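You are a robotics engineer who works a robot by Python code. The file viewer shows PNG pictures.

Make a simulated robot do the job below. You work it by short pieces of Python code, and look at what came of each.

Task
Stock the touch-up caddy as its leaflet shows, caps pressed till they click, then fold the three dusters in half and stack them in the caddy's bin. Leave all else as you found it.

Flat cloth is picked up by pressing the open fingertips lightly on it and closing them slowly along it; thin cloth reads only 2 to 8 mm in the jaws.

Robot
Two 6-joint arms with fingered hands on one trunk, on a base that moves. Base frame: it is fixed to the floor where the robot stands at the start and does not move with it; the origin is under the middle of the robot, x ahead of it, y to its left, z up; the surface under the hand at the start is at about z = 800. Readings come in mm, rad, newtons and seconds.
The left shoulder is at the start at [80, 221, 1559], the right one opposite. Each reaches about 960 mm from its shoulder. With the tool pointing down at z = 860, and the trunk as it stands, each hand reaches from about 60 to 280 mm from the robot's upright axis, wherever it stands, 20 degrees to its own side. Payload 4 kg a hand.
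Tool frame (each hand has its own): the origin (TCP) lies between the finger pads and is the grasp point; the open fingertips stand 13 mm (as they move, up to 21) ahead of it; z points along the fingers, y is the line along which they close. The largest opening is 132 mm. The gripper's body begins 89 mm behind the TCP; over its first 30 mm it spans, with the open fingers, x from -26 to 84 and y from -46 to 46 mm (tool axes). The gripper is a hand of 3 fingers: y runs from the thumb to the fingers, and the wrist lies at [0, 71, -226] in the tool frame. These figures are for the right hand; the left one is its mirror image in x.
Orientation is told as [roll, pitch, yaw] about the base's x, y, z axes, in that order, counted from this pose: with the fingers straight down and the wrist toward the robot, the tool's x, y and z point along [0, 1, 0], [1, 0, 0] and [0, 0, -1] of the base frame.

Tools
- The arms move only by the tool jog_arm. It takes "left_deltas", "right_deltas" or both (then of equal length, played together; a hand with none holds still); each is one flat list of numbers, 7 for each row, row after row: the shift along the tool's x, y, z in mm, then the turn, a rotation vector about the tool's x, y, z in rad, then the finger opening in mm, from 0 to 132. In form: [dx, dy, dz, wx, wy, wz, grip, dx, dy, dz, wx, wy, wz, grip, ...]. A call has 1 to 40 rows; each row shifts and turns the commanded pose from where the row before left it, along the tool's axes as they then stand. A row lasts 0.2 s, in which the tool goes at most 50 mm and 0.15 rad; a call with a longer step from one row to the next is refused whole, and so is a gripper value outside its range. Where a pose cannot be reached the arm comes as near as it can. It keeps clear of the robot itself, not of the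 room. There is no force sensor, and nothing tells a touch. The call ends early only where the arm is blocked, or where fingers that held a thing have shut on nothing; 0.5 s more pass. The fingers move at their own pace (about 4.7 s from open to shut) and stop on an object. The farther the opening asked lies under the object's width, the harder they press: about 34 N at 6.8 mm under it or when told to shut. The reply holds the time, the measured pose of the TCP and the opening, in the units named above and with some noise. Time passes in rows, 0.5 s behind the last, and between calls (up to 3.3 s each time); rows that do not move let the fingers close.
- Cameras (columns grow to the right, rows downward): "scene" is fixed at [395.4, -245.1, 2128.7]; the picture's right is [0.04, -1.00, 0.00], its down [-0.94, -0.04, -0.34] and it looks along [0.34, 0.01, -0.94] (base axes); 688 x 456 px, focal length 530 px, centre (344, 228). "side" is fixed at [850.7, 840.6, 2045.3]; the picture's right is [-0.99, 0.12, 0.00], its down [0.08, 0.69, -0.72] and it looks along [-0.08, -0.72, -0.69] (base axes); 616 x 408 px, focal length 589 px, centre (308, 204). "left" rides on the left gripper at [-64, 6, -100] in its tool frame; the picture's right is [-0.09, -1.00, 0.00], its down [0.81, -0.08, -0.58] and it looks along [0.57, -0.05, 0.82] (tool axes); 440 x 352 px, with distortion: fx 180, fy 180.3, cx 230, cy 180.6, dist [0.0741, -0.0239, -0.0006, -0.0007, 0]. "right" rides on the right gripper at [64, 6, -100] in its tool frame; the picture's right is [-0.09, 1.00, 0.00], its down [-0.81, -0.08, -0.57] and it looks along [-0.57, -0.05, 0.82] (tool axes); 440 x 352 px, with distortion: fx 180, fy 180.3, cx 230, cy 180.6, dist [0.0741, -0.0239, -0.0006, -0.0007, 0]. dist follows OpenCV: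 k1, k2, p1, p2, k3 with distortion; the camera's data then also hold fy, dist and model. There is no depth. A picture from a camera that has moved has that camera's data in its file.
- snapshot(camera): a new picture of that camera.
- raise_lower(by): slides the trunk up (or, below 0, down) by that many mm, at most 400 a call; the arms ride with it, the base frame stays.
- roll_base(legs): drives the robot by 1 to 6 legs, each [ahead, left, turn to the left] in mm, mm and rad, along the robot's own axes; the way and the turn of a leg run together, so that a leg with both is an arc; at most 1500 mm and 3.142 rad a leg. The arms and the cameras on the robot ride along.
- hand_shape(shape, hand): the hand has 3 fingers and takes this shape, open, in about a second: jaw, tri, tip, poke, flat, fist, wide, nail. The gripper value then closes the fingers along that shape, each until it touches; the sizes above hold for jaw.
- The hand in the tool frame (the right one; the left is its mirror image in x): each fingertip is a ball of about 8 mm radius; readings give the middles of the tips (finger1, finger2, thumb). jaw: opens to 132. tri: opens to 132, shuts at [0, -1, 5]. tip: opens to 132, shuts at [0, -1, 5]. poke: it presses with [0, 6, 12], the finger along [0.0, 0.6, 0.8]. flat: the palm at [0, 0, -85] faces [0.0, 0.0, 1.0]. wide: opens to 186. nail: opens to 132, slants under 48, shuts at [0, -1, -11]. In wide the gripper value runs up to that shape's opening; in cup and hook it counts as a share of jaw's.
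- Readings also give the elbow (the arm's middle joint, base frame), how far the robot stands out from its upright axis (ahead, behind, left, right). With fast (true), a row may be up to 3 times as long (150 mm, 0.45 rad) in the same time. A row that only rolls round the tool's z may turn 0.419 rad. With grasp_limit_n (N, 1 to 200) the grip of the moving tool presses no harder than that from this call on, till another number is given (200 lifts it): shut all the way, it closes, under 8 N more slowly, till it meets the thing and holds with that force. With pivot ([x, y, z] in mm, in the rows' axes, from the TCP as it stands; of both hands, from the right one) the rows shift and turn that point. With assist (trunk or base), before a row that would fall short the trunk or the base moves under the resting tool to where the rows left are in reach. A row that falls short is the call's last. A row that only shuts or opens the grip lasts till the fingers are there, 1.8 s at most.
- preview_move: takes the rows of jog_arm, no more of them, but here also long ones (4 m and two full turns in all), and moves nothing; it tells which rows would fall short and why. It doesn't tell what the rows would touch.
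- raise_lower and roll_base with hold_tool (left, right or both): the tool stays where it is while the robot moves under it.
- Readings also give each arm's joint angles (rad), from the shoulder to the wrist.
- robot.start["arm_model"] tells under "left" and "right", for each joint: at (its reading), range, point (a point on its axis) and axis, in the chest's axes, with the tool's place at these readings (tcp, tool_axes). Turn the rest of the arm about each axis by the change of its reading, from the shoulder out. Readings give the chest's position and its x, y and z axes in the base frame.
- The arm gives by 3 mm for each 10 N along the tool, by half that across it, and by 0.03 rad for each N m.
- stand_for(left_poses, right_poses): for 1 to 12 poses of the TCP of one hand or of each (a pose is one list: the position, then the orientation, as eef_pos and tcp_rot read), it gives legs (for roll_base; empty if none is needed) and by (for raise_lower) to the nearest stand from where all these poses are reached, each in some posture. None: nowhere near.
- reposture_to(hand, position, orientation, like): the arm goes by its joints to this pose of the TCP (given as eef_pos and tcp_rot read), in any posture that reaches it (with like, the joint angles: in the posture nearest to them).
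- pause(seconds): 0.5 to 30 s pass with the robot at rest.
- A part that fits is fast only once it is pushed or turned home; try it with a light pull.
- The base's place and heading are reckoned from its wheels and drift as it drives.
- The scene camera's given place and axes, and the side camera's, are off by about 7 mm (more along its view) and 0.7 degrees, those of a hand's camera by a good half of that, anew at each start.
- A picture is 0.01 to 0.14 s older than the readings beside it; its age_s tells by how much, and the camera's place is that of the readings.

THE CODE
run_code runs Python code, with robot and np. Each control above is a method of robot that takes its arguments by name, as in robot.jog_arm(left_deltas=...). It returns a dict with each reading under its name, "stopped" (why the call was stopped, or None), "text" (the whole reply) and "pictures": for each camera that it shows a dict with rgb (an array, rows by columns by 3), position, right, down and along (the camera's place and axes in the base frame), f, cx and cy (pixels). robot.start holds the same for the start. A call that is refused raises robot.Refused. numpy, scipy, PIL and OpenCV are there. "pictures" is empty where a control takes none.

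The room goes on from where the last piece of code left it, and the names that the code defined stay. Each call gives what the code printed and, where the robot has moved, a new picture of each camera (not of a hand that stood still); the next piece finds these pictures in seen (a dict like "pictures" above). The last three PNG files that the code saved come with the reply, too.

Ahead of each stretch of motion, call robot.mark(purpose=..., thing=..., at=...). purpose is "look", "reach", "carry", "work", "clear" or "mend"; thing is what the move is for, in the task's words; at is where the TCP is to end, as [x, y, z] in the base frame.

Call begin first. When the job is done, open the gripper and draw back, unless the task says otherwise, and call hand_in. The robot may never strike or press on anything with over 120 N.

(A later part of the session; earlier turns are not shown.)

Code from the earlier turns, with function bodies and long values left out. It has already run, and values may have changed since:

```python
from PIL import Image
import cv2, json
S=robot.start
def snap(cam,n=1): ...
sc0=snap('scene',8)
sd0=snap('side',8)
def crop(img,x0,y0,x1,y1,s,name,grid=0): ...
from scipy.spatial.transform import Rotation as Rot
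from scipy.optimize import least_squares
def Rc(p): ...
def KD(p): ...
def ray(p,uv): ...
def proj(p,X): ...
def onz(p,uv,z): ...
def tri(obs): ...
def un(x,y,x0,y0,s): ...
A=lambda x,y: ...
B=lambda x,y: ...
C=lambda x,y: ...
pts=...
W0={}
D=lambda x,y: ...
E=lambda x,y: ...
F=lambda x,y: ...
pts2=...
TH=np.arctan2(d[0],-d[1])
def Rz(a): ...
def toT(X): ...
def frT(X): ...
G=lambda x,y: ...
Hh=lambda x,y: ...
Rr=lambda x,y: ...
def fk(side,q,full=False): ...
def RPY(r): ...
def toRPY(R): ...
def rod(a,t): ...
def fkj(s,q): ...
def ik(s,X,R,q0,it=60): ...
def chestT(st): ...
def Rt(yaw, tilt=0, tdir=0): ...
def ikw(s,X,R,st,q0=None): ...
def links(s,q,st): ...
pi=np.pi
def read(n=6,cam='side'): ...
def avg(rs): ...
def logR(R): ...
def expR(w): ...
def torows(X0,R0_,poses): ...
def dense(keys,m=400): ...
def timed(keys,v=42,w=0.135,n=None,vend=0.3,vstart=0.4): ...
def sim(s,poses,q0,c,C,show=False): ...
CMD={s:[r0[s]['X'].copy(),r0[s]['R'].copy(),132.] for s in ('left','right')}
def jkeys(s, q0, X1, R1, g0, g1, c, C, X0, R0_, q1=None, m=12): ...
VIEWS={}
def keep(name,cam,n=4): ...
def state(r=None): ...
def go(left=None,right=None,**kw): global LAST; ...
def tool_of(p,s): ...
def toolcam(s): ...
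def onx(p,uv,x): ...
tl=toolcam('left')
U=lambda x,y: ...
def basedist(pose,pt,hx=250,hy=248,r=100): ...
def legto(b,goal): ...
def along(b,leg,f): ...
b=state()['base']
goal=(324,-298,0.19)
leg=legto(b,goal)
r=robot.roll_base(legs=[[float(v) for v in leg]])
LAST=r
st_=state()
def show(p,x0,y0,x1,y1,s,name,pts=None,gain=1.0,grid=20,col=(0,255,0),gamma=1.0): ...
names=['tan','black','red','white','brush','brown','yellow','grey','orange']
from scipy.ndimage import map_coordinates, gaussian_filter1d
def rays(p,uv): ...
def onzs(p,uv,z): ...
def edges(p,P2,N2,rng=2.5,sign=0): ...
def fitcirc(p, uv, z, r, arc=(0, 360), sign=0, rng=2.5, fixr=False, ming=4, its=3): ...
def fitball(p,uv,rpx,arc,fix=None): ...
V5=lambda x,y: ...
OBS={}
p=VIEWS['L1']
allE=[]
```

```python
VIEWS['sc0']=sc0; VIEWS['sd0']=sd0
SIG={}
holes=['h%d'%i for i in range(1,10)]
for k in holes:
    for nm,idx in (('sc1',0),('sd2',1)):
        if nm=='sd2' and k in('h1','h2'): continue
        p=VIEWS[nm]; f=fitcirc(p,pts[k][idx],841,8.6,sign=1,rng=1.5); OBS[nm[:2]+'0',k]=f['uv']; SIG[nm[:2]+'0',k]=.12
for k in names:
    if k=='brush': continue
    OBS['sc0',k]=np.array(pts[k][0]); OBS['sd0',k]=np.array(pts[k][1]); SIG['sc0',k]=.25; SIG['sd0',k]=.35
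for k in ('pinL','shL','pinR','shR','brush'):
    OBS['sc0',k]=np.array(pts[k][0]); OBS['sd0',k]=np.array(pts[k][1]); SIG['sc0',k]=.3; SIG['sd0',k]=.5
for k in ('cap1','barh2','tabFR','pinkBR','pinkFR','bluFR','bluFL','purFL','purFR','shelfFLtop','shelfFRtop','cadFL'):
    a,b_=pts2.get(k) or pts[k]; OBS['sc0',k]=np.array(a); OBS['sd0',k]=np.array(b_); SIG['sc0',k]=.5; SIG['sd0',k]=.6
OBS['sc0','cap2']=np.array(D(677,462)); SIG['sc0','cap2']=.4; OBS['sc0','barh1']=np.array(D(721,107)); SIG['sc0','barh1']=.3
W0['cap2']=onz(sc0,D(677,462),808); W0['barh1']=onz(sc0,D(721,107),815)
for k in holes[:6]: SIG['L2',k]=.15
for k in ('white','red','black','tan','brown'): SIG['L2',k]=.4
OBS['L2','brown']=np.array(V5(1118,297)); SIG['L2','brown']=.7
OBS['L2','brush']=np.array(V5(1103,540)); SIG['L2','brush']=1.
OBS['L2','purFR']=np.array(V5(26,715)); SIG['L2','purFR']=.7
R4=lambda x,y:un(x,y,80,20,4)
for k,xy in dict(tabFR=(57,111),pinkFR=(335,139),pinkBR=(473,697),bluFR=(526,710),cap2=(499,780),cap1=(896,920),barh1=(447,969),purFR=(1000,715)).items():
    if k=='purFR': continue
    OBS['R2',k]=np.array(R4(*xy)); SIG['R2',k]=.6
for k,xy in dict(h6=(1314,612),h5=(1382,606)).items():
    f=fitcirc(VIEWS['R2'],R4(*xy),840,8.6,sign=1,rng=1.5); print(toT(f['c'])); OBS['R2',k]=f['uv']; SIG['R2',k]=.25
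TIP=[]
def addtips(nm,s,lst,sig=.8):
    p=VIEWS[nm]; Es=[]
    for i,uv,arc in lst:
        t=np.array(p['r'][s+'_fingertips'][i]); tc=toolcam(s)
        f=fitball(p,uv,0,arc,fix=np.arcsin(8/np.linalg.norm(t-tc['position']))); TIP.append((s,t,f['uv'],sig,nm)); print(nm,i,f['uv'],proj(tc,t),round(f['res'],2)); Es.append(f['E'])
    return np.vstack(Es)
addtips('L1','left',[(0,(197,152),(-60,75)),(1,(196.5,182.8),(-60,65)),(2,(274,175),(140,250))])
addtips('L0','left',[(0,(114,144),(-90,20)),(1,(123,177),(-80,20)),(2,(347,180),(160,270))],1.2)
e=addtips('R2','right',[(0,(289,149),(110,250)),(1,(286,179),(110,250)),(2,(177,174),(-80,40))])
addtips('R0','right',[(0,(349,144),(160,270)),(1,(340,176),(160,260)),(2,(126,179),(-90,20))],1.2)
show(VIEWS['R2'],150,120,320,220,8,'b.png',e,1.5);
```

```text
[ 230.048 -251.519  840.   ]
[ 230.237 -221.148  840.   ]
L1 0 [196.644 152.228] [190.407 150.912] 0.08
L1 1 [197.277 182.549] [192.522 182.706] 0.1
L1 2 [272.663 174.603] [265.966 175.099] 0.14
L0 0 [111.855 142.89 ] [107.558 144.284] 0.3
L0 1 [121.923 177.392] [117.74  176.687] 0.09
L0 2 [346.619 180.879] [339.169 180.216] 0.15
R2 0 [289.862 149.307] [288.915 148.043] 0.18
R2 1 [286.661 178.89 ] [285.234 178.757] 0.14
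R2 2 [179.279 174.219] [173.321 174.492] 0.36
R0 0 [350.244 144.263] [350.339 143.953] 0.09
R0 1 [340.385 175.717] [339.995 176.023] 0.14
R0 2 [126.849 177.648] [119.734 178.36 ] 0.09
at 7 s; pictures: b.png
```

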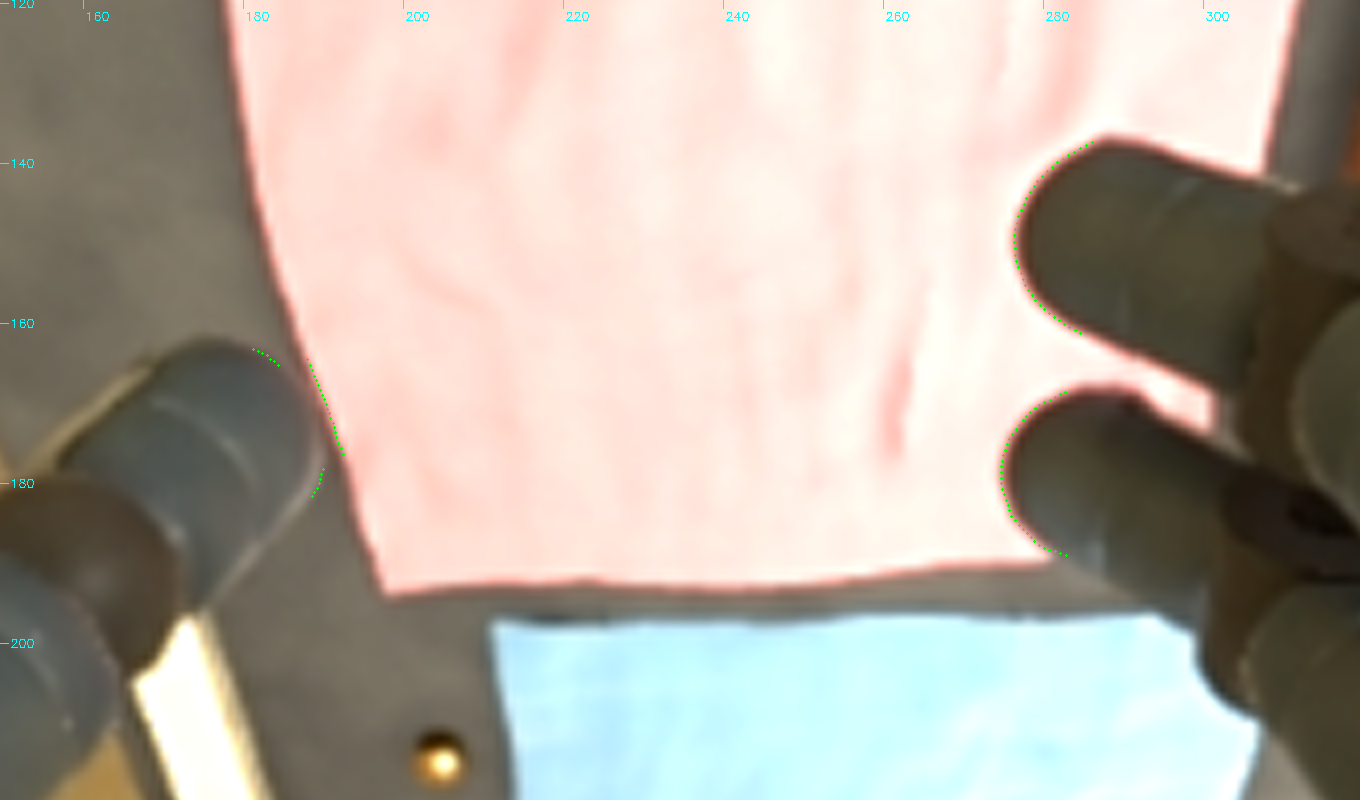

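```python
def corr(p,x):
    q=dict(p); M=Rc(p); U_,_,Vt=np.linalg.svd(M); M=U_@Vt
    q['position']=np.array(p['position'])+M@x[:3]; M=M@expR(x[3:6]); q['right'],q['down'],q['along']=M.T; return q
TC={}
def settc():
    for s,c in (('left','L'),('right','R')):
        ps=[];Ms=[]
        for nm,p in VIEWS.items():
            if nm[0]==c and 'dist' in p:
                X,R=tool_of(p,s); ps.append(R.T@(p['position']-X)); Ms.append(R.T@Rc(p))
        M=Rot.from_matrix(Ms).mean().as_matrix(); q=dict(VIEWS[c+'1']); q.update(position=np.mean(ps,0),right=M[:,0],down=M[:,1],along=M[:,2]); TC[s]=q
settc()
SOL={}
EXTRA=[]
def BA(verbose=True):
    views=sorted({v for v,k in OBS}); free=sorted({k for v,k in OBS if k not in holes})
    nm=[];x0=[]
    def add(n,v): nm.append((n,len(x0),len(v))); x0.extend(SOL.get(n,v))
    add('left',np.zeros(6)); add('right',np.zeros(6))
    for v in views: add('v'+v,np.zeros(6))
    add('cad',[229.6,-256,840,0,30.])
    for k in free: add(k,toT(W0[k])+[-15,8,0])
    def unp(x): return {n:x[i:i+l] for n,i,l in nm}
    byv={v:[k for vv,k in OBS if vv==v] for v in views}
    def world(d):
        Wd={k:d[k] for k in free}; c=d['cad']
        for i,k in enumerate(holes): Wd[k]=np.array([c[0],c[1],c[2]])+(4-i)*c[4]*np.array([-np.sin(c[3]),np.cos(c[3]),0])
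        return Wd
    def cam(v,d):
        p=VIEWS[v]
        if v[0] in 'LR': p=corr(p,d['left' if v[0]=='L' else 'right'])
        return corr(p,d['v'+v])
    def f(x,lab=None):
        d=unp(x); Wd=world(d); r=[]
        for v in views:
            ks=byv[v]; e=np.atleast_2d(proj(cam(v,d),frT(np.array([Wd[k] for k in ks]))))-np.array([OBS[v,k] for k in ks])
            r.append((e/np.array([SIG[v,k] for k in ks])[:,None]).ravel())
            if lab is not None: lab[v]={k:ee.round(2).tolist() for k,ee in zip(ks,e)}
            r.append(d['v'+v]/(np.array([.45,.45,.45,.0015,.0015,.0015]) if v[0] in 'LR' else np.array([15,15,15,.012,.012,.012])))
        for s in('left','right'):
            r.append(d[s]/np.array([4,4,4,.006,.006,.006])); tc=corr(TC[s],d[s]); T_=[t for t in TIP if t[0]==s]
            e=np.atleast_2d(proj(tc,np.array([t[1] for t in T_])))-np.array([t[2] for t in T_]); r.append((e/np.array([t[3] for t in T_])[:,None]).ravel())
            if lab is not None: lab['tips'+s]=e.round(1).tolist()
        st8=[k for k in names if k!='brush']; z=np.array([Wd[k][2] for k in st8]); r.append((z-z.mean())/.2)
        r.append([(d['cad'][4]-30)/.1,(Wd['barh1'][2]-Wd['barh2'][2])/.2,(Wd['cap1'][2]-Wd['cap2'][2])/.5,(Wd['pinL'][2]-Wd['pinR'][2])/.2,(Wd['shL'][2]-Wd['shR'][2])/.2])
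        zc=np.array([Wd[k][2] for k in('tabFR','pinkBR','pinkFR','bluFR','bluFL','purFL','purFR')]); r.append((zc-zc.mean())/1.5)
        for g in EXTRA: r.append(np.atleast_1d(g(Wd,d)))
        return np.concatenate(r)
    so=least_squares(f,np.array(x0,float),loss='soft_l1',f_scale=1.5,x_scale='jac',max_nfev=40)
    d=unp(so.x); SOL.update({k:v.copy() for k,v in d.items()}); lab={}; f(so.x,lab)
    cov=np.linalg.inv(so.jac.T@so.jac); sd=unp(np.sqrt(np.diag(cov)))
    global WT; WT=world(d)
    if verbose:
        for s in('left','right','cad'): print(s,d[s].round(4),'+-',sd[s].round(4))
        for k in free: print(k,d[k].round(1),'+-',sd[k].round(1))
        for v in lab: print(v,d.get('v'+v,np.zeros(1)).round(3),lab[v])
    return so
def cal(p,s):
    return corr(p,SOL[s])
def fixed(p,cam):
    return corr(p,SOL['vsc0' if cam=='scene' else 'vsd0'])
so=BA(); print(so.cost,len(so.fun))
```

```text
left [-2.045 -0.006  0.274  0.002 -0.012  0.004] +- [0.595 0.7   0.802 0.005 0.004 0.003]
right [ 5.402  0.402 -2.59   0.003 -0.052  0.004] +- [0.723 0.628 0.843 0.004 0.004 0.003]
cad [ 225.022 -257.579  846.562   -0.01    30.032] +- [0.991 0.865 1.486 0.003 0.083]
barh1 [ 559.1 -785.3  812.2] +- [3.1 3.7 3.5]
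barh2 [ 252.  -776.2  812.2] +- [2.3 3.2 3.5]
black [279.8 -38.4 886.2] +- [1.3 0.8 1.5]
bluFL [ 296.8 -414.2  804.1] +- [1.7 1.8 2.4]
bluFR [ 287.9 -672.2  804. ] +- [2.2 2.6 2.4]
brown [138.  -35.7 886.2] +- [1.  0.8 1.5]
brush [172.8 -36.4 908.6] +- [1.2 0.9 2.3]
cadFL [  5.  -88.2 844.4] +- [1.5 1.4 3.1]
cap1 [ 525.  -417.5  801.4] +- [2.9 4.  3.4]
cap2 [ 348.7 -702.6  801.4] +- [2.4 2.8 3.4]
grey [ 66.7 -33.8 886.2] +- [1.2 1.  1.5]
orange [ 31.3 -33.2 886.2] +- [1.2 1.  1.5]
pinL [ 225.2 -103.4  962.9] +- [1.3 1.2 2. ]
pinR [ 223.3 -403.   962.9] +- [1.3 1.8 2. ]
pinkBR [ 273.1 -705.1  803.9] +- [2.2 2.3 2.4]
pinkFR [ -10.  -695.8  803.5] +- [1.7 1.8 2.5]
purFL [ 289.  -129.1  804.2] +- [1.8 1.4 2.3]
purFR [ 289.6 -380.7  805. ] +- [1.6 1.8 2.3]
red [244.6 -38.1 886.2] +- [1.2 0.8 1.5]
shL [ 225.8 -104.4  941.1] +- [1.3 1.2 2.2]
shR [ 223.1 -404.8  941.1] +- [1.4 1.8 2.2]
shelfFLtop [ 373.5  -64.  1168.4] +- [2.3 2.1 2.6]
shelfFRtop [ 372.5 -500.8 1173.8] +- [2.3 3.5 3.1]
tabFR [ -28.7 -801.4  803. ] +- [1.8 2.6 2.6]
tan [315.6 -39.3 886.2] +- [1.4 0.9 1.5]
white [208.9 -36.9 886.2] +- [1.  0.7 1.5]
yellow [102.4 -34.6 886.3] +- [1.2 0.9 1.5]
L2 [ 0.105 -0.038 -0.638  0.    -0.001  0.   ] {'h1': [0.11, -0.01], 'h2': [0.0, -0.03], 'h3': [-0.05, -0.01], 'h4': [-0.09, 0.02], 'h5': [-0.06, 0.01], 'h6': [0.06, -0.01], 'brown': [0.48, -0.03], 'white': [0.13, -0.07], 'red': [0.32, 0.11], 'black': [-0.03, 0.16], 'tan': [-0.2, 0.29], 'brush': [-0.83, -1.05], 'purFR': [0.28, -0.08]}
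R2 [-0.047  0.075  0.695  0.    -0.001  0.001] {'tabFR': [-0.14, 0.02], 'pinkFR': [-0.15, -0.63], 'pinkBR': [0.64, -0.56], 'bluFR': [1.25, -0.19], 'cap2': [1.23, -0.75], 'cap1': [2.66, 0.07], 'barh1': [1.98, 0.16], 'h6': [-1.65, 0.22], 'h5': [0.01, 0.09]}
sc0 [-64.233  14.508  -2.85   -0.005   0.044   0.01 ] {'h1': [-0.12, 0.01], 'h2': [-0.07, -0.03], 'h3': [0.01, -0.08], 'h4': [0.01, 0.01], 'h5': [0.05, -0.03], 'h6': [0.05, -0.01], 'h7': [0.06, -0.0], 'h8': [-0.05, 0.05], 'h9': [-0.13, -0.08], 'tan': [-0.08, 0.32], 'black': [-0.1, 0.08], 'red': [0.12, 0.18], 'white': [0.06, 0.02], 'brown': [0.14, 0.06], 'yellow': [0.06, 0.13], 'grey': [0.02, -0.01], 'orange': [0.03, -0.01], 'pinL': [-0.04, -0.07], 'shL': [-0.12, 0.02], 'pinR': [0.05, 0.05], 'shR': [0.11, -0.02], 'brush': [-0.18, -0.25], 'cap1': [1.78, 0.54], 'barh2': [0.01, 0.39], 'tabFR': [-0.37, -0.25], 'pinkBR': [0.16, 0.04], 'pinkFR': [-0.31, -1.15], 'bluFR': [0.64, 0.3], 'bluFL': [-0.01, 0.18], 'purFL': [-0.07, 0.43], 'purFR': [0.18, 0.4], 'shelfFLtop': [0.17, -0.5], 'shelfFRtop': [-0.1, 0.32], 'cadFL': [0.05, -0.12], 'cap2': [0.37, -0.25], 'barh1': [0.2, 0.01]}
sd0 [25.725  1.216  6.542  0.003 -0.006  0.018] {'h3': [-0.0, -0.07], 'h4': [-0.0, -0.04], 'h5': [0.01, -0.02], 'h6': [0.09, -0.04], 'h7': [0.13, 0.08], 'h8': [0.01, 0.08], 'h9': [0.04, 0.08], 'tan': [-0.15, 0.05], 'black': [-0.01, -0.27], 'red': [-0.32, -0.27], 'white': [-0.19, -0.03], 'brown': [-0.22, 0.03], 'yellow': [-0.24, 0.22], 'grey': [0.03, 0.06], 'orange': [0.03, 0.08], 'pinL': [0.16, -0.2], 'shL': [-0.11, -0.5], 'pinR': [-0.14, 0.27], 'shR': [0.09, 0.72], 'brush': [0.12, 0.16], 'cap1': [-1.36, 0.24], 'barh2': [-0.74, 0.09], 'tabFR': [0.47, -0.89], 'pinkBR': [-0.79, -0.68], 'pinkFR': [-0.23, -0.16], 'bluFR': [-1.11, -0.1], 'bluFL': [-0.26, 0.01],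 'purFL': [-0.62, -0.07], 'purFR': [-0.58, -0.11], 'shelfFLtop': [0.77, 0.32], 'shelfFRtop': [-0.54, -0.33], 'cadFL': [0.21, 0.05]}
tipsleft [0.] [[-0.9, -1.2], [0.3, 0.4], [-1.2, 0.4], [2.0, 2.1], [1.7, -0.2], [-0.5, -0.9]]
tipsright [0.] [[-0.5, -1.0], [0.2, -0.1], [-2.1, 0.9], [1.7, -0.9], [2.4, 0.1], [0.5, 1.4]]
94.92307887652512 260
at 7 s; pictures: none, as the robot has not moved
```

```python
OBS['R2','h4']=OBS['R2','h5']; SIG['R2','h4']=.25; OBS['R2','h5']=OBS.pop(('R2','h6'))
TIP[:]=[t for t in TIP if not(t[4]=='R2' and t[1][1]<0)]
e=addtips('R1','right',[(2,(177.5,174),(-80,40))])
SOL.clear(); so=BA(); print(so.cost,len(so.fun))
```

```text
R1 2 [178.191 173.889] [173.321 174.492] 0.16
left [-3.654 -0.43   1.384 -0.001 -0.001  0.002] +- [0.484 0.672 0.63  0.005 0.003 0.003]
right [-1.194  0.416 -3.627  0.    -0.007 -0.001] +- [0.563 0.566 0.617 0.004 0.003 0.002]
cad [ 228.302 -256.881  842.698   -0.005   29.974] +- [0.88  0.747 1.24  0.002 0.073]
barh1 [ 557.5 -766.   814.4] +- [2.8 2.5 3. ]
barh2 [ 256.4 -762.8  814.4] +- [1.9 2.5 3. ]
black [282.8 -37.3 882.5] +- [1.2 0.8 1.3]
bluFL [ 300.2 -409.1  803.3] +- [1.6 1.6 2.2]
bluFR [ 291.5 -660.7  804. ] +- [1.9 1.7 2.1]
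brown [139.5 -36.4 882.5] +- [0.9 0.8 1.3]
brush [174.9 -37.6 904.1] +- [1.1 1.  2.3]
cadFL [  5.6 -90.6 840.7] +- [1.4 1.3 2.9]
cap1 [ 525.4 -402.2  807.6] +- [2.  1.6 2.3]
cap2 [ 348.4 -687.1  807.6] +- [2.  1.9 2.3]
grey [ 67.5 -36.2 882.5] +- [1.1 0.9 1.3]
orange [ 31.8 -36.1 882.5] +- [1.1 0.9 1.3]
pinL [ 228.7 -106.7  956.5] +- [1.1 1.  1.8]
pinR [ 228.  -406.5  956.5] +- [1.2 1.5 1.8]
pinkBR [ 277.2 -693.1  803.8] +- [1.9 1.8 2.1]
pinkFR [  -5.3 -689.6  803.7] +- [1.4 1.6 2.2]
purFL [ 291.4 -125.3  803.5] +- [1.6 1.4 2.1]
purFR [ 292.7 -375.8  803.6] +- [1.4 1.5 2. ]
red [247.2 -37.4 882.5] +- [1.1 0.7 1.3]
shL [ 229.2 -106.8  935.3] +- [1.2 1.  2. ]
shR [ 227.6 -407.4  935.3] +- [1.2 1.5 2. ]
shelfFLtop [ 380.8  -71.7 1159.4] +- [1.8 1.7 2.3]
shelfFRtop [ 380.  -510.7 1162.1] +- [1.9 2.8 2.8]
tabFR [ -20.9 -792.3  803.4] +- [1.5 2.1 2.2]
tan [319.  -37.8 882.5] +- [1.3 0.8 1.3]
white [211.1 -36.6 882.5] +- [1.  0.7 1.3]
yellow [103.6 -36.4 882.5] +- [1.1 0.9 1.3]
L2 [ 0.061 -0.054 -0.084  0.    -0.     0.   ] {'h1': [0.09, -0.03], 'h2': [0.06, -0.04], 'h3': [0.05, -0.01], 'h4': [-0.01, 0.03], 'h5': [-0.04, 0.02], 'h6': [-0.04, -0.02], 'brown': [-0.41, 0.1], 'white': [-0.16, -0.02], 'red': [0.15, 0.12], 'black': [-0.08, 0.13], 'tan': [-0.15, 0.22], 'brush': [-2.21, -0.96], 'purFR': [0.05, 0.2]}
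R2 [-0.049  0.072  0.101 -0.    -0.     0.   ] {'tabFR': [-0.08, 0.16], 'pinkFR': [-0.07, -0.11], 'pinkBR': [-0.21, -0.29], 'bluFR': [0.13, -0.0], 'cap2': [0.31, -0.08], 'cap1': [-0.05, -0.12], 'barh1': [0.31, 0.06], 'h5': [-0.01, 0.05], 'h4': [-0.03, 0.04]}
sc0 [-8.857  5.896 -4.181 -0.011  0.002  0.007] {'h1': [0.05, -0.0], 'h2': [0.02, -0.03], 'h3': [0.03, -0.07], 'h4': [-0.01, 0.02], 'h5': [0.01, -0.02], 'h6': [0.02, -0.01], 'h7': [0.05, -0.0], 'h8': [-0.02, 0.05], 'h9': [-0.04, -0.1], 'tan': [0.02, 0.24], 'black': [-0.08, 0.03], 'red': [0.07, 0.15], 'white': [-0.08, 0.02], 'brown': [-0.07, 0.09], 'yellow': [0.03, 0.09], 'grey': [-0.02, -0.03], 'orange': [-0.03, -0.02], 'pinL': [-0.04, -0.02], 'shL': [-0.12, 0.05], 'pinR': [0.02, 0.07], 'shR': [0.1, -0.01], 'brush': [-0.29, -0.24], 'cap1': [-0.15, 0.12], 'barh2': [0.02, 0.07], 'tabFR': [-0.12, 0.12], 'pinkBR': [-0.28, -0.04], 'pinkFR': [-0.06, -0.15], 'bluFR': [0.17, 0.26], 'bluFL': [-0.1, 0.01], 'purFL': [-0.15, 0.27], 'purFR': [-0.02, 0.4], 'shelfFLtop': [0.08, -0.22], 'shelfFRtop': [-0.06, 0.19], 'cadFL': [0.02, -0.04], 'cap2': [0.13, -0.04], 'barh1': [0.06, 0.0]}
sd0 [ 9.868 -3.458  0.975 -0.001  0.002  0.006] {'h3': [-0.01, -0.05], 'h4': [-0.01, -0.02], 'h5': [-0.0, -0.02], 'h6': [0.07, -0.04], 'h7': [0.1, 0.06], 'h8': [-0.02, 0.05], 'h9': [-0.0, 0.03], 'tan': [-0.11, 0.23], 'black': [0.09, -0.11], 'red': [-0.18, -0.12], 'white': [0.0, 0.12], 'brown': [-0.02, 0.12], 'yellow': [-0.18, 0.13], 'grey': [0.06, -0.07], 'orange': [0.02, -0.08], 'pinL': [0.03, -0.17], 'shL': [-0.19, -0.48], 'pinR': [-0.2, 0.14], 'shR': [0.05, 0.57], 'brush': [0.22, 0.28], 'cap1': [-0.23, -0.23], 'barh2': [-0.12, 0.07], 'tabFR': [0.17, -0.22], 'pinkBR': [-0.2, -0.26], 'pinkFR': [-0.01, 0.11], 'bluFR': [-0.45, 0.21], 'bluFL': [-0.04, -0.23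], 'purFL': [-0.42, -0.22], 'purFR': [-0.29, -0.21], 'shelfFLtop': [0.31, 0.15], 'shelfFRtop': [-0.3, -0.2], 'cadFL': [0.08, 0.02]}
tipsleft [0.] [[-0.6, -1.4], [0.3, 0.5], [-0.5, 0.6], [0.6, 1.4], [0.4, -0.3], [0.2, -0.6]]
tipsright [0.] [[0.5, -0.7], [0.0, -0.4], [-0.1, 0.4], [-0.1, 0.1], [-0.4, 0.4], [-0.1, 0.5]]
20.08185138546047 260
at 7 s; pictures: none, as the robot has not moved
```

```python
def P(u,v,z): return frT((u,v,z))
def check(s,poses,show=False):
    st_=state(); return sim(s,poses,st_[s]['q'],st_['chest'],st_['C'],show)
def gpose(name,yaw,z,dy=2.85):
    R=Rt(yaw); X=frT((WT[name][0],WT[name][1],z))-R[:,1]*dy; return X,R
X,R=gpose('white',-pi/2-0.35,907)
pl=timed([tuple(CMD['left']),(X+[0,0,25],R,30),(X,R,30)]); check('left',pl)
robot.mark(purpose='reach',thing='white stick',at=list(map(float,X-[0,0,30])))
go(pl)
p=keep('L3','left',8); pc=cal(p,'left')
show(p,0,0,340,260,4,'a.png',proj(pc,frT(np.array([WT[k] for k in names+holes[:5]+['shL','pinL']]))),1.3);
```

```text
left n 5 err 0.0 maxdq 0.12 qmin [-0.33  0.02  1.5  -0.71 -1.86 -1.59] qmax [-0.31  0.03  1.71 -0.7  -1.52 -1.5 ] elbow zmin 1185 wrist umax 196
left at [213.8 -36.3 906.2] err [ 1.7 -2.4 -0.8] rot [0.    0.    0.004] w 28.9 tips [[-11.5, 22.9, 6.4], [11.6, 23.6, 5.9], [0.0, -23.6, 4.3]] t 8.9 chest z 1559.0
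at 9 s; pictures: scene, left, side, a.png
```

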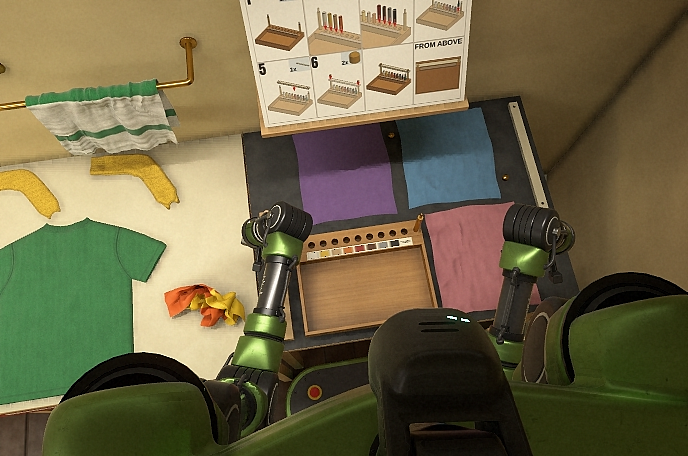

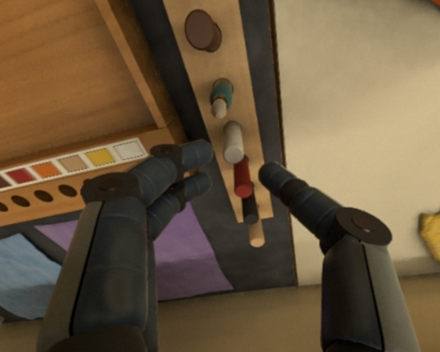

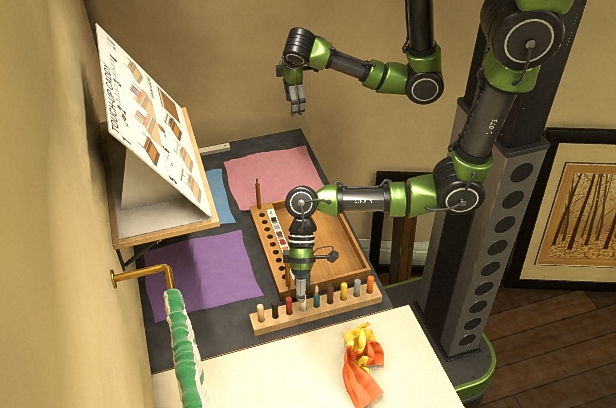

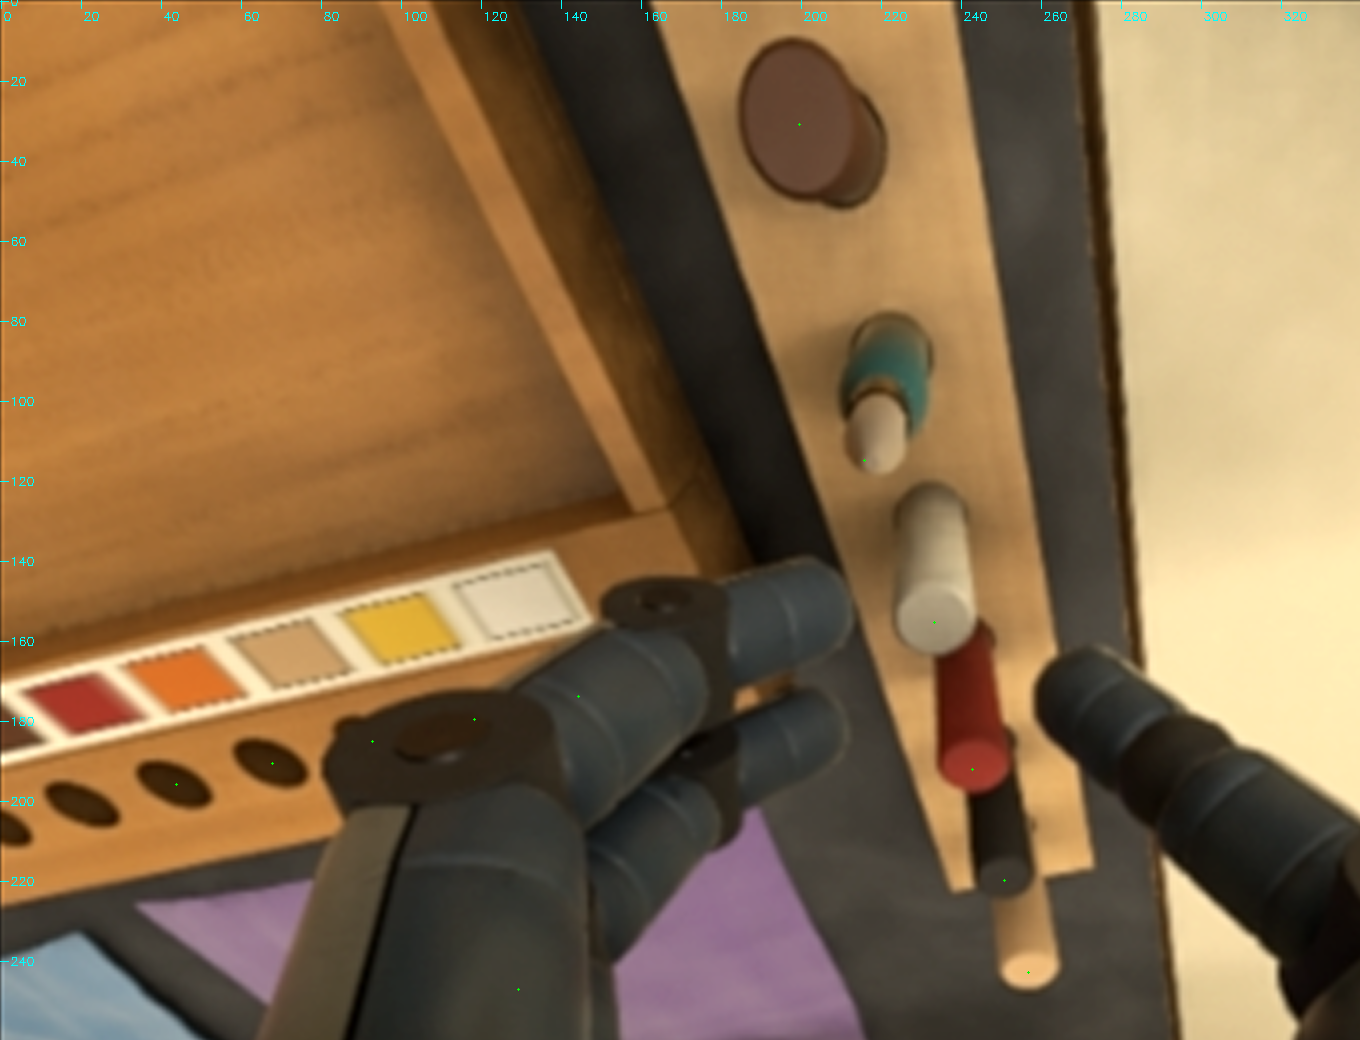

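```python
def addview(nm,hs=(),tops=(),plot=None,gain=1.3):
    p=VIEWS[nm]; s='left' if nm[0]=='L' else 'right'; pc=cal(p,s); Es=[]
    for k in hs:
        uv=proj(pc,frT(WT[k])); f=fitcirc(pc,uv,WT[k][2],8.55,sign=1,rng=2)
        if f is None: print(k,'none'); continue
        print(k,(toT(f['c'])-WT[k]).round(2),'r %.2f res %.2f n %d'%(f['r'],f['res'],f['n'])); Es.append(f['E'])
        if f['res']<.12 and abs(f['r']-8.55)<.35 and f['n']>36: OBS[nm,k]=f['uv']; SIG[nm,k]=.15
    for k in tops:
        uv=proj(pc,frT(WT[k])); f=fitcirc(pc,uv,WT[k][2],7.4,rng=1.5,ming=2)
        if f is None: print(k,'none'); continue
        print(k,(toT(f['c'])-WT[k]).round(2),'r %.2f res %.2f n %d'%(f['r'],f['res'],f['n'])); Es.append(f['E'])
        if f['res']<.25: OBS[nm,k]=f['uv']; SIG[nm,k]=.35
    if plot and Es: show(p,*plot,'a.png',np.vstack(Es),gain)
addview('L3',['h3','h4','h5'],['brown','white','red','black','tan'],(0,0,340,260,4))
OBS['L2','brush']=np.array(V5(1103,535)); SIG['L2','brush']=1; OBS['L3','brush']=np.array(un(877,455,0,0,4)); SIG['L3','brush']=1.2
OBS['L3','purFR']=np.array(un(134,903,0,0,4)); SIG['L3','purFR']=.7; OBS['L3','bluFL']=np.array(un(78,932,0,0,4)); SIG['L3','bluFL']=.7
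addtips('L3','left',[(0,(200,152),(-60,75)),(2,(271,175),(140,250))])
so=BA(False); print(so.cost,SOL['left'],SOL['cad'],WT['white'],WT['brush'],SOL['vL2'],SOL['vL3'])
for nm in ('L0','L1','L2','L3'):
    p=VIEWS[nm]; X,R=tool_of(p,'left'); print(nm,R.T@(p['position']-X),logR((R.T@Rc(p)).T@Rc(TC['left'])))
```

```text
h3 [-0.26 -0.67  0.  ] r 8.40 res 0.03 n 19
h4 [-0.04 -0.4   0.  ] r 8.56 res 0.03 n 48
h5 [-0.05 -0.49  0.  ] r 8.58 res 0.04 n 48
brown [0.02 0.09 0.  ] r 7.75 res 0.05 n 37
white [-0.69  0.6   0.  ] r 7.32 res 0.09 n 44
red [-0.4   0.47  0.  ] r 7.07 res 0.12 n 43
black [-0.61  0.01  0.  ] r 7.12 res 0.16 n 46
tan [-0.47  0.35  0.  ] r 7.42 res 0.08 n 46
L3 0 [201.275 151.886] [195.045 151.391] 0.3
L3 2 [269.623 174.268] [263.707 174.047] 0.12
22.952713315912533 [-3.965 -0.112  1.266  0.002  0.001  0.002] [ 228.008 -256.718  842.397   -0.004   29.972] [210.65  -36.268 881.971] [174.515 -36.565 903.397] [ 0.209  0.003 -0.126  0.    -0.    -0.   ] [-0.145  0.01   0.068  0.     0.     0.   ]
L0 [-63.5     5.303 -98.611] [-0.002 -0.    -0.001]
L1 [-64.719   5.25  -98.585] [ 0.002 -0.    -0.   ]
L2 [-64.528   5.108 -98.614] [0.    0.    0.001]
L3 [-64.857   5.259 -98.7  ] [ 0.001  0.001 -0.001]
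at 9 s; pictures: a.png
```

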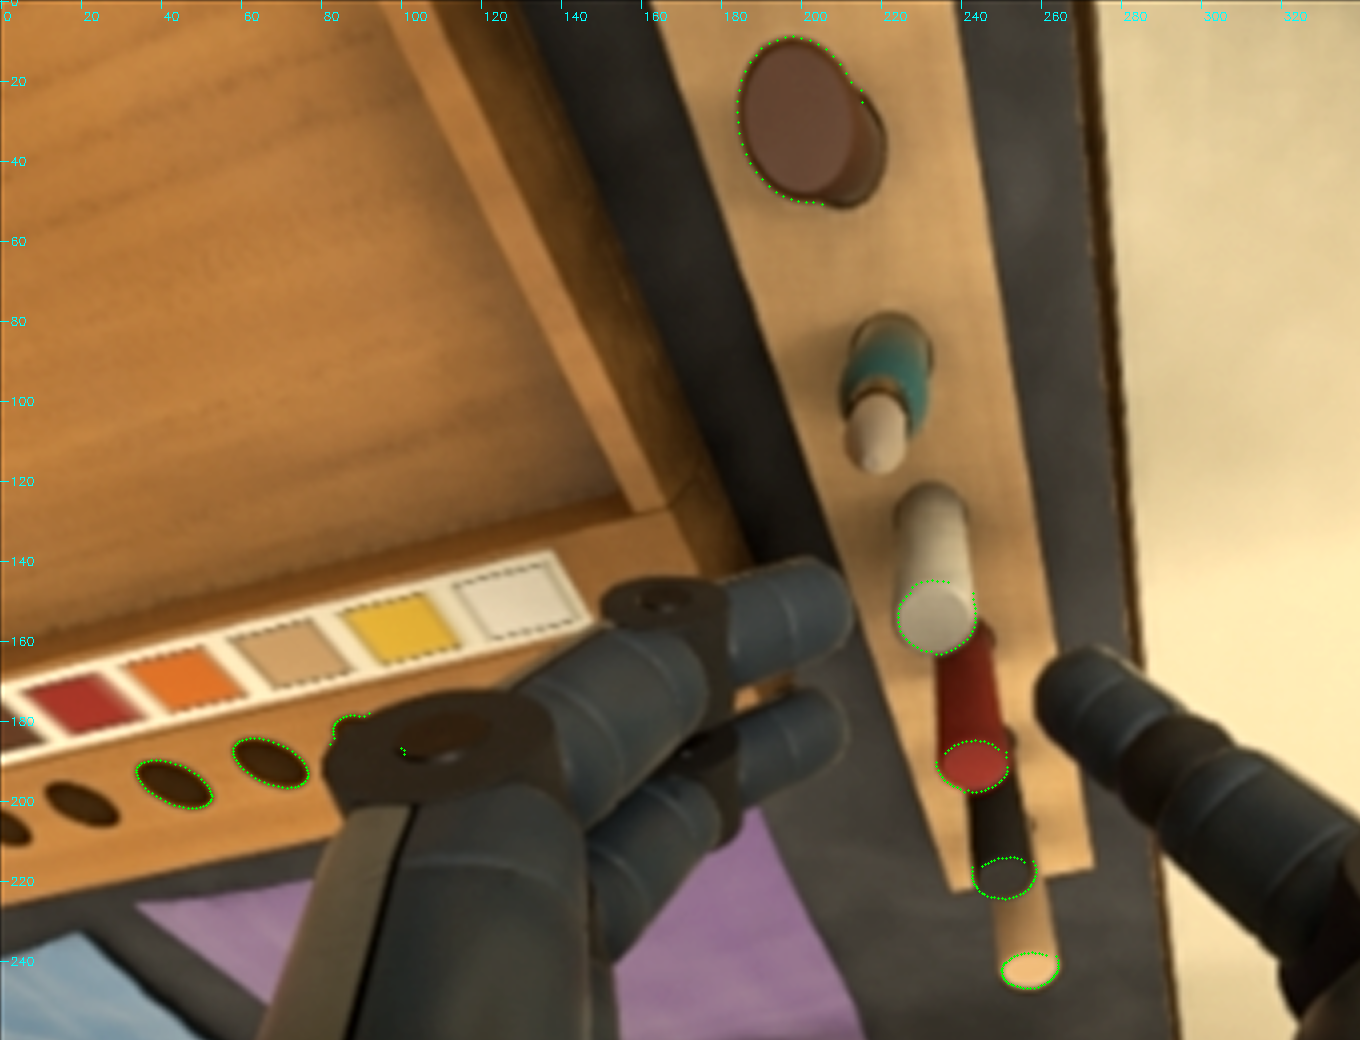

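```python
def meas(s,r=None):
    r=r or LAST; X=np.array(r[s+'_eef_pos']); R=RPY(r[s+'_tcp_rot'])
    p=r.get('pictures',{}).get(s)
    if p is not None:
        R2=Rot.from_matrix(Rc(p)@Rc(TC[s]).T).as_matrix(); X2=np.array(p['position'])-R2@TC[s]['position']
        X=.25*X+.75*X2; R=R2@expR(.25*logR(R2.T@R))
    return X,R
def sync(s,a=1.0):
    X,R=meas(s); CMD[s][0]=CMD[s][0]+a*(X-CMD[s][0]); CMD[s][1]=CMD[s][1]@expR(a*logR(CMD[s][1].T@R))
def rep(s):
    X,R=meas(s); print(' meas',toT(X).round(2),'err',((X-CMD[s][0])@Rz(TH)).round(2),(logR(R@CMD[s][1].T)@Rz(TH)).round(4))
sync('left')
X,R=gpose('white',-pi/2-0.35,877)
pl=timed([tuple(CMD['left']),(X+[0,0,12],R,30),(X,R,30)],v=20)+[(X,R,30),(X,R,0)]
go(pl,grasp_limit_n=12); rep('left')
p=keep('L4','left',6)
show(p,140,60,340,260,5,'a.png',None,1.4);
```

```text
left at [211.2 -33.2 877. ] err [-0.5  0.4  0. ] rot [-0.002  0.001 -0.005] w 4.2 tips [[-12.0, 8.6, 5.0], [12.2, 12.9, 5.7], [0.3, -10.9, 4.0]] t 11.5 chest z 1559.0
 meas [211.16 -33.18 877.  ] err [-0.47  0.42  0.  ] [-0.002  0.001 -0.005]
at 12 s; pictures: scene, left, side, a.png
```

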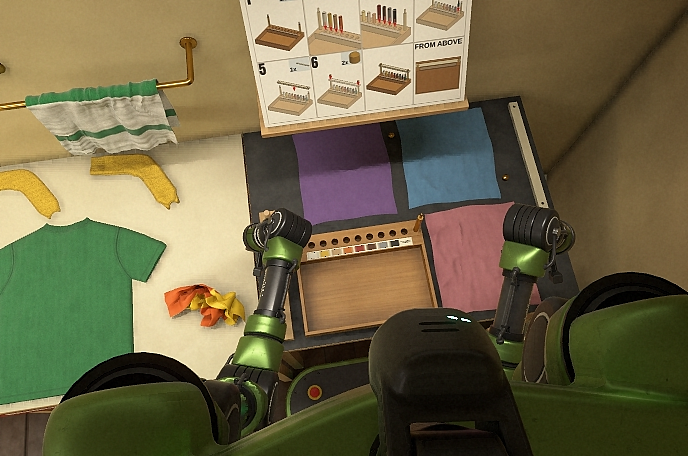

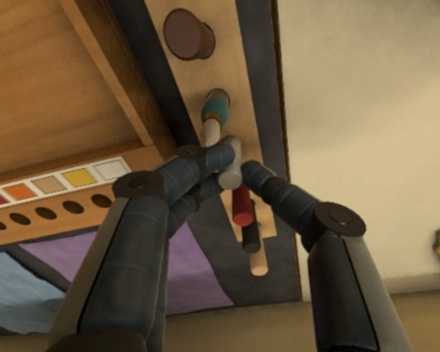

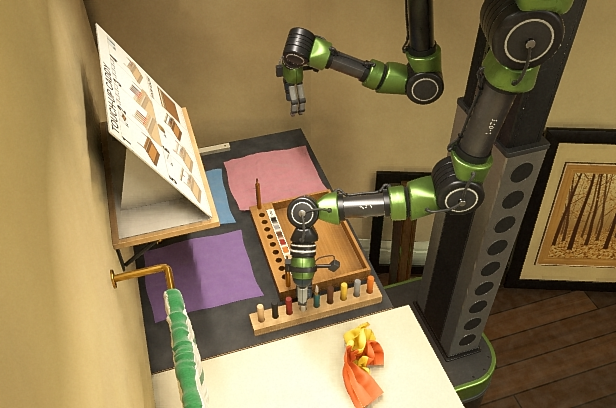

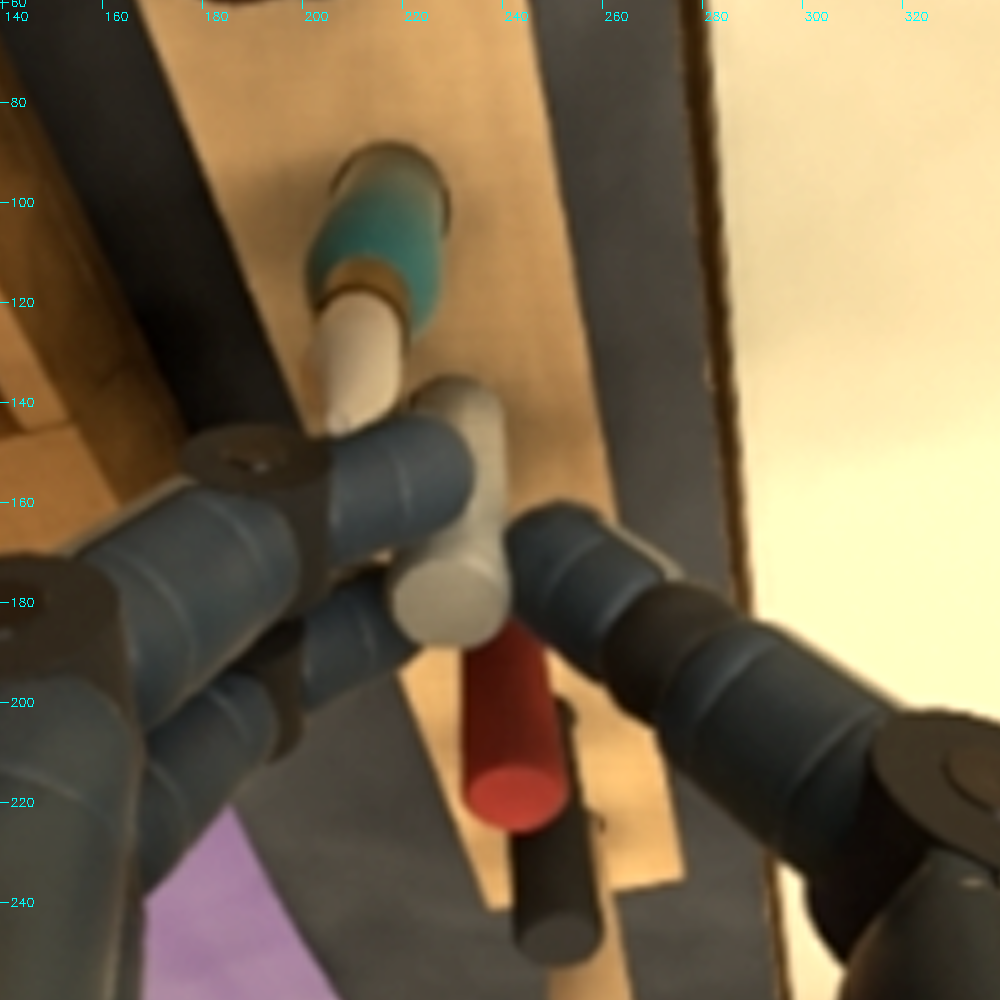

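```python
YH=-pi+0.3
def carry_keys(name,hole,yaw0,zh=925,off=(0,3.5),yaw1=None):
    yaw1=YH if yaw1 is None else yaw1
    X0,R0_,g=CMD['left']; a=toT(X0); R1=Rt(yaw1); X1=frT((WT[hole][0],WT[hole][1],zh))-R1[:,0]*off[0]-R1[:,1]*off[1]; b_=toT(X1)
    uvia=min(a[0]-8,188) if a[0]<229 else max(a[0]+8,270)
    if a[0]<150: uvia=a[0]+(b_[0]-a[0])*min(.45,(70/(a[1]-b_[1])))
    ym=lambda f:Rt(yaw0+(yaw1-yaw0)*f); fv=min(.55,.25+ 20/(a[1]-b_[1]))
    ks=[(X0,R0_,0),(X0+[0,0,32],R0_,0),(P(a[0],a[1]-6,955),ym(.08),0),(P(uvia,-103,982),ym(fv),0),(P(b_[0]+(uvia-b_[0])*.12,b_[1]+(-3 if hole=='h1' else 3),968),ym(.95),0),(X1+[0,0,12],R1,0),(X1,R1,0)]
    return ks
pl=timed(carry_keys('white','h1',-pi/2-0.35),vstart=.25); check('left',pl,True)
print(min(np.hypot(*(toT(x)[:2]-WT['pinL'][:2])) for x,_,_ in pl))
robot.mark(purpose='carry',thing='white stick',at=list(map(float,pl[-1][0]-[0,0,46])))
go(pl); rep('left')
p=keep('L5','left',8); pc=cal(p,'left')
show(p,150,60,330,260,5,'a.png',proj(pc,frT(np.array([WT[k] for k in holes]))),1.4)
q=keep('sd5','side',8); show(q,255,220,325,300,12,'b.png',proj(fixed(q,'side'),frT(np.array([WT[k] for k in holes]))),1,10);
```

```text
[212. -34. 894.] [-0.32  0.02  0.    1.46 -0.7  -1.49 -1.54] 0.0 0.0
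[212. -34. 925.] [-0.32  0.01  0.    1.57 -0.7  -1.55 -1.62] 0.0 0.0
[211. -42. 959.] [-0.34 -0.01  0.    1.69 -0.69 -1.58 -1.73] 0.0 0.0
[201. -68. 974.] [-0.41 -0.03  0.    1.76 -0.68 -1.58 -1.81] 0.0 0.0
[189. -96. 981.] [-0.49 -0.05  0.    1.8  -0.68 -1.57 -1.86] 0.0 0.0
[ 191. -113.  982.] [-0.52 -0.05  0.    1.8  -0.65 -1.51 -1.94] 0.0 0.0
[ 202. -126.  979.] [-0.53 -0.03  0.    1.77 -0.62 -1.43 -2.03] 0.0 0.0
[ 216. -136.  975.] [-0.52 -0.    0.    1.73 -0.58 -1.34 -2.14] 0.0 0.0
[ 227. -139.  968.] [-0.5   0.01  0.    1.7  -0.53 -1.25 -2.25] 0.0 0.0
[ 232. -136.  942.] [-0.48  0.01  0.    1.62 -0.52 -1.15 -2.26] 0.0 0.0
[ 232. -136.  925.] [-0.48  0.01  0.    1.57 -0.53 -1.1  -2.24] 0.0 0.0
left n 11 err 0.0 maxdq 0.12 qmin [-0.53 -0.05  1.46 -0.7  -1.58 -2.26] qmax [-0.32  0.02  1.8  -0.52 -1.1  -1.54] elbow zmin 1183 wrist umax 187
29.556061039673658
left at [ 231.9 -135.7  925.4] err [0.  0.  0.4] rot [ 0.002  0.001 -0.002] w 4.2 tips [[-12.0, 8.6, 5.0], [12.2, 12.9, 5.7], [0.3, -10.9, 4.0]] t 14.2 chest z 1559.0
 meas [ 231.89 -135.75  925.4 ] err [0.04 0.05 0.4 ] [ 0.002  0.001 -0.002]
at 14 s; pictures: scene, left, side, a.png, b.png
```

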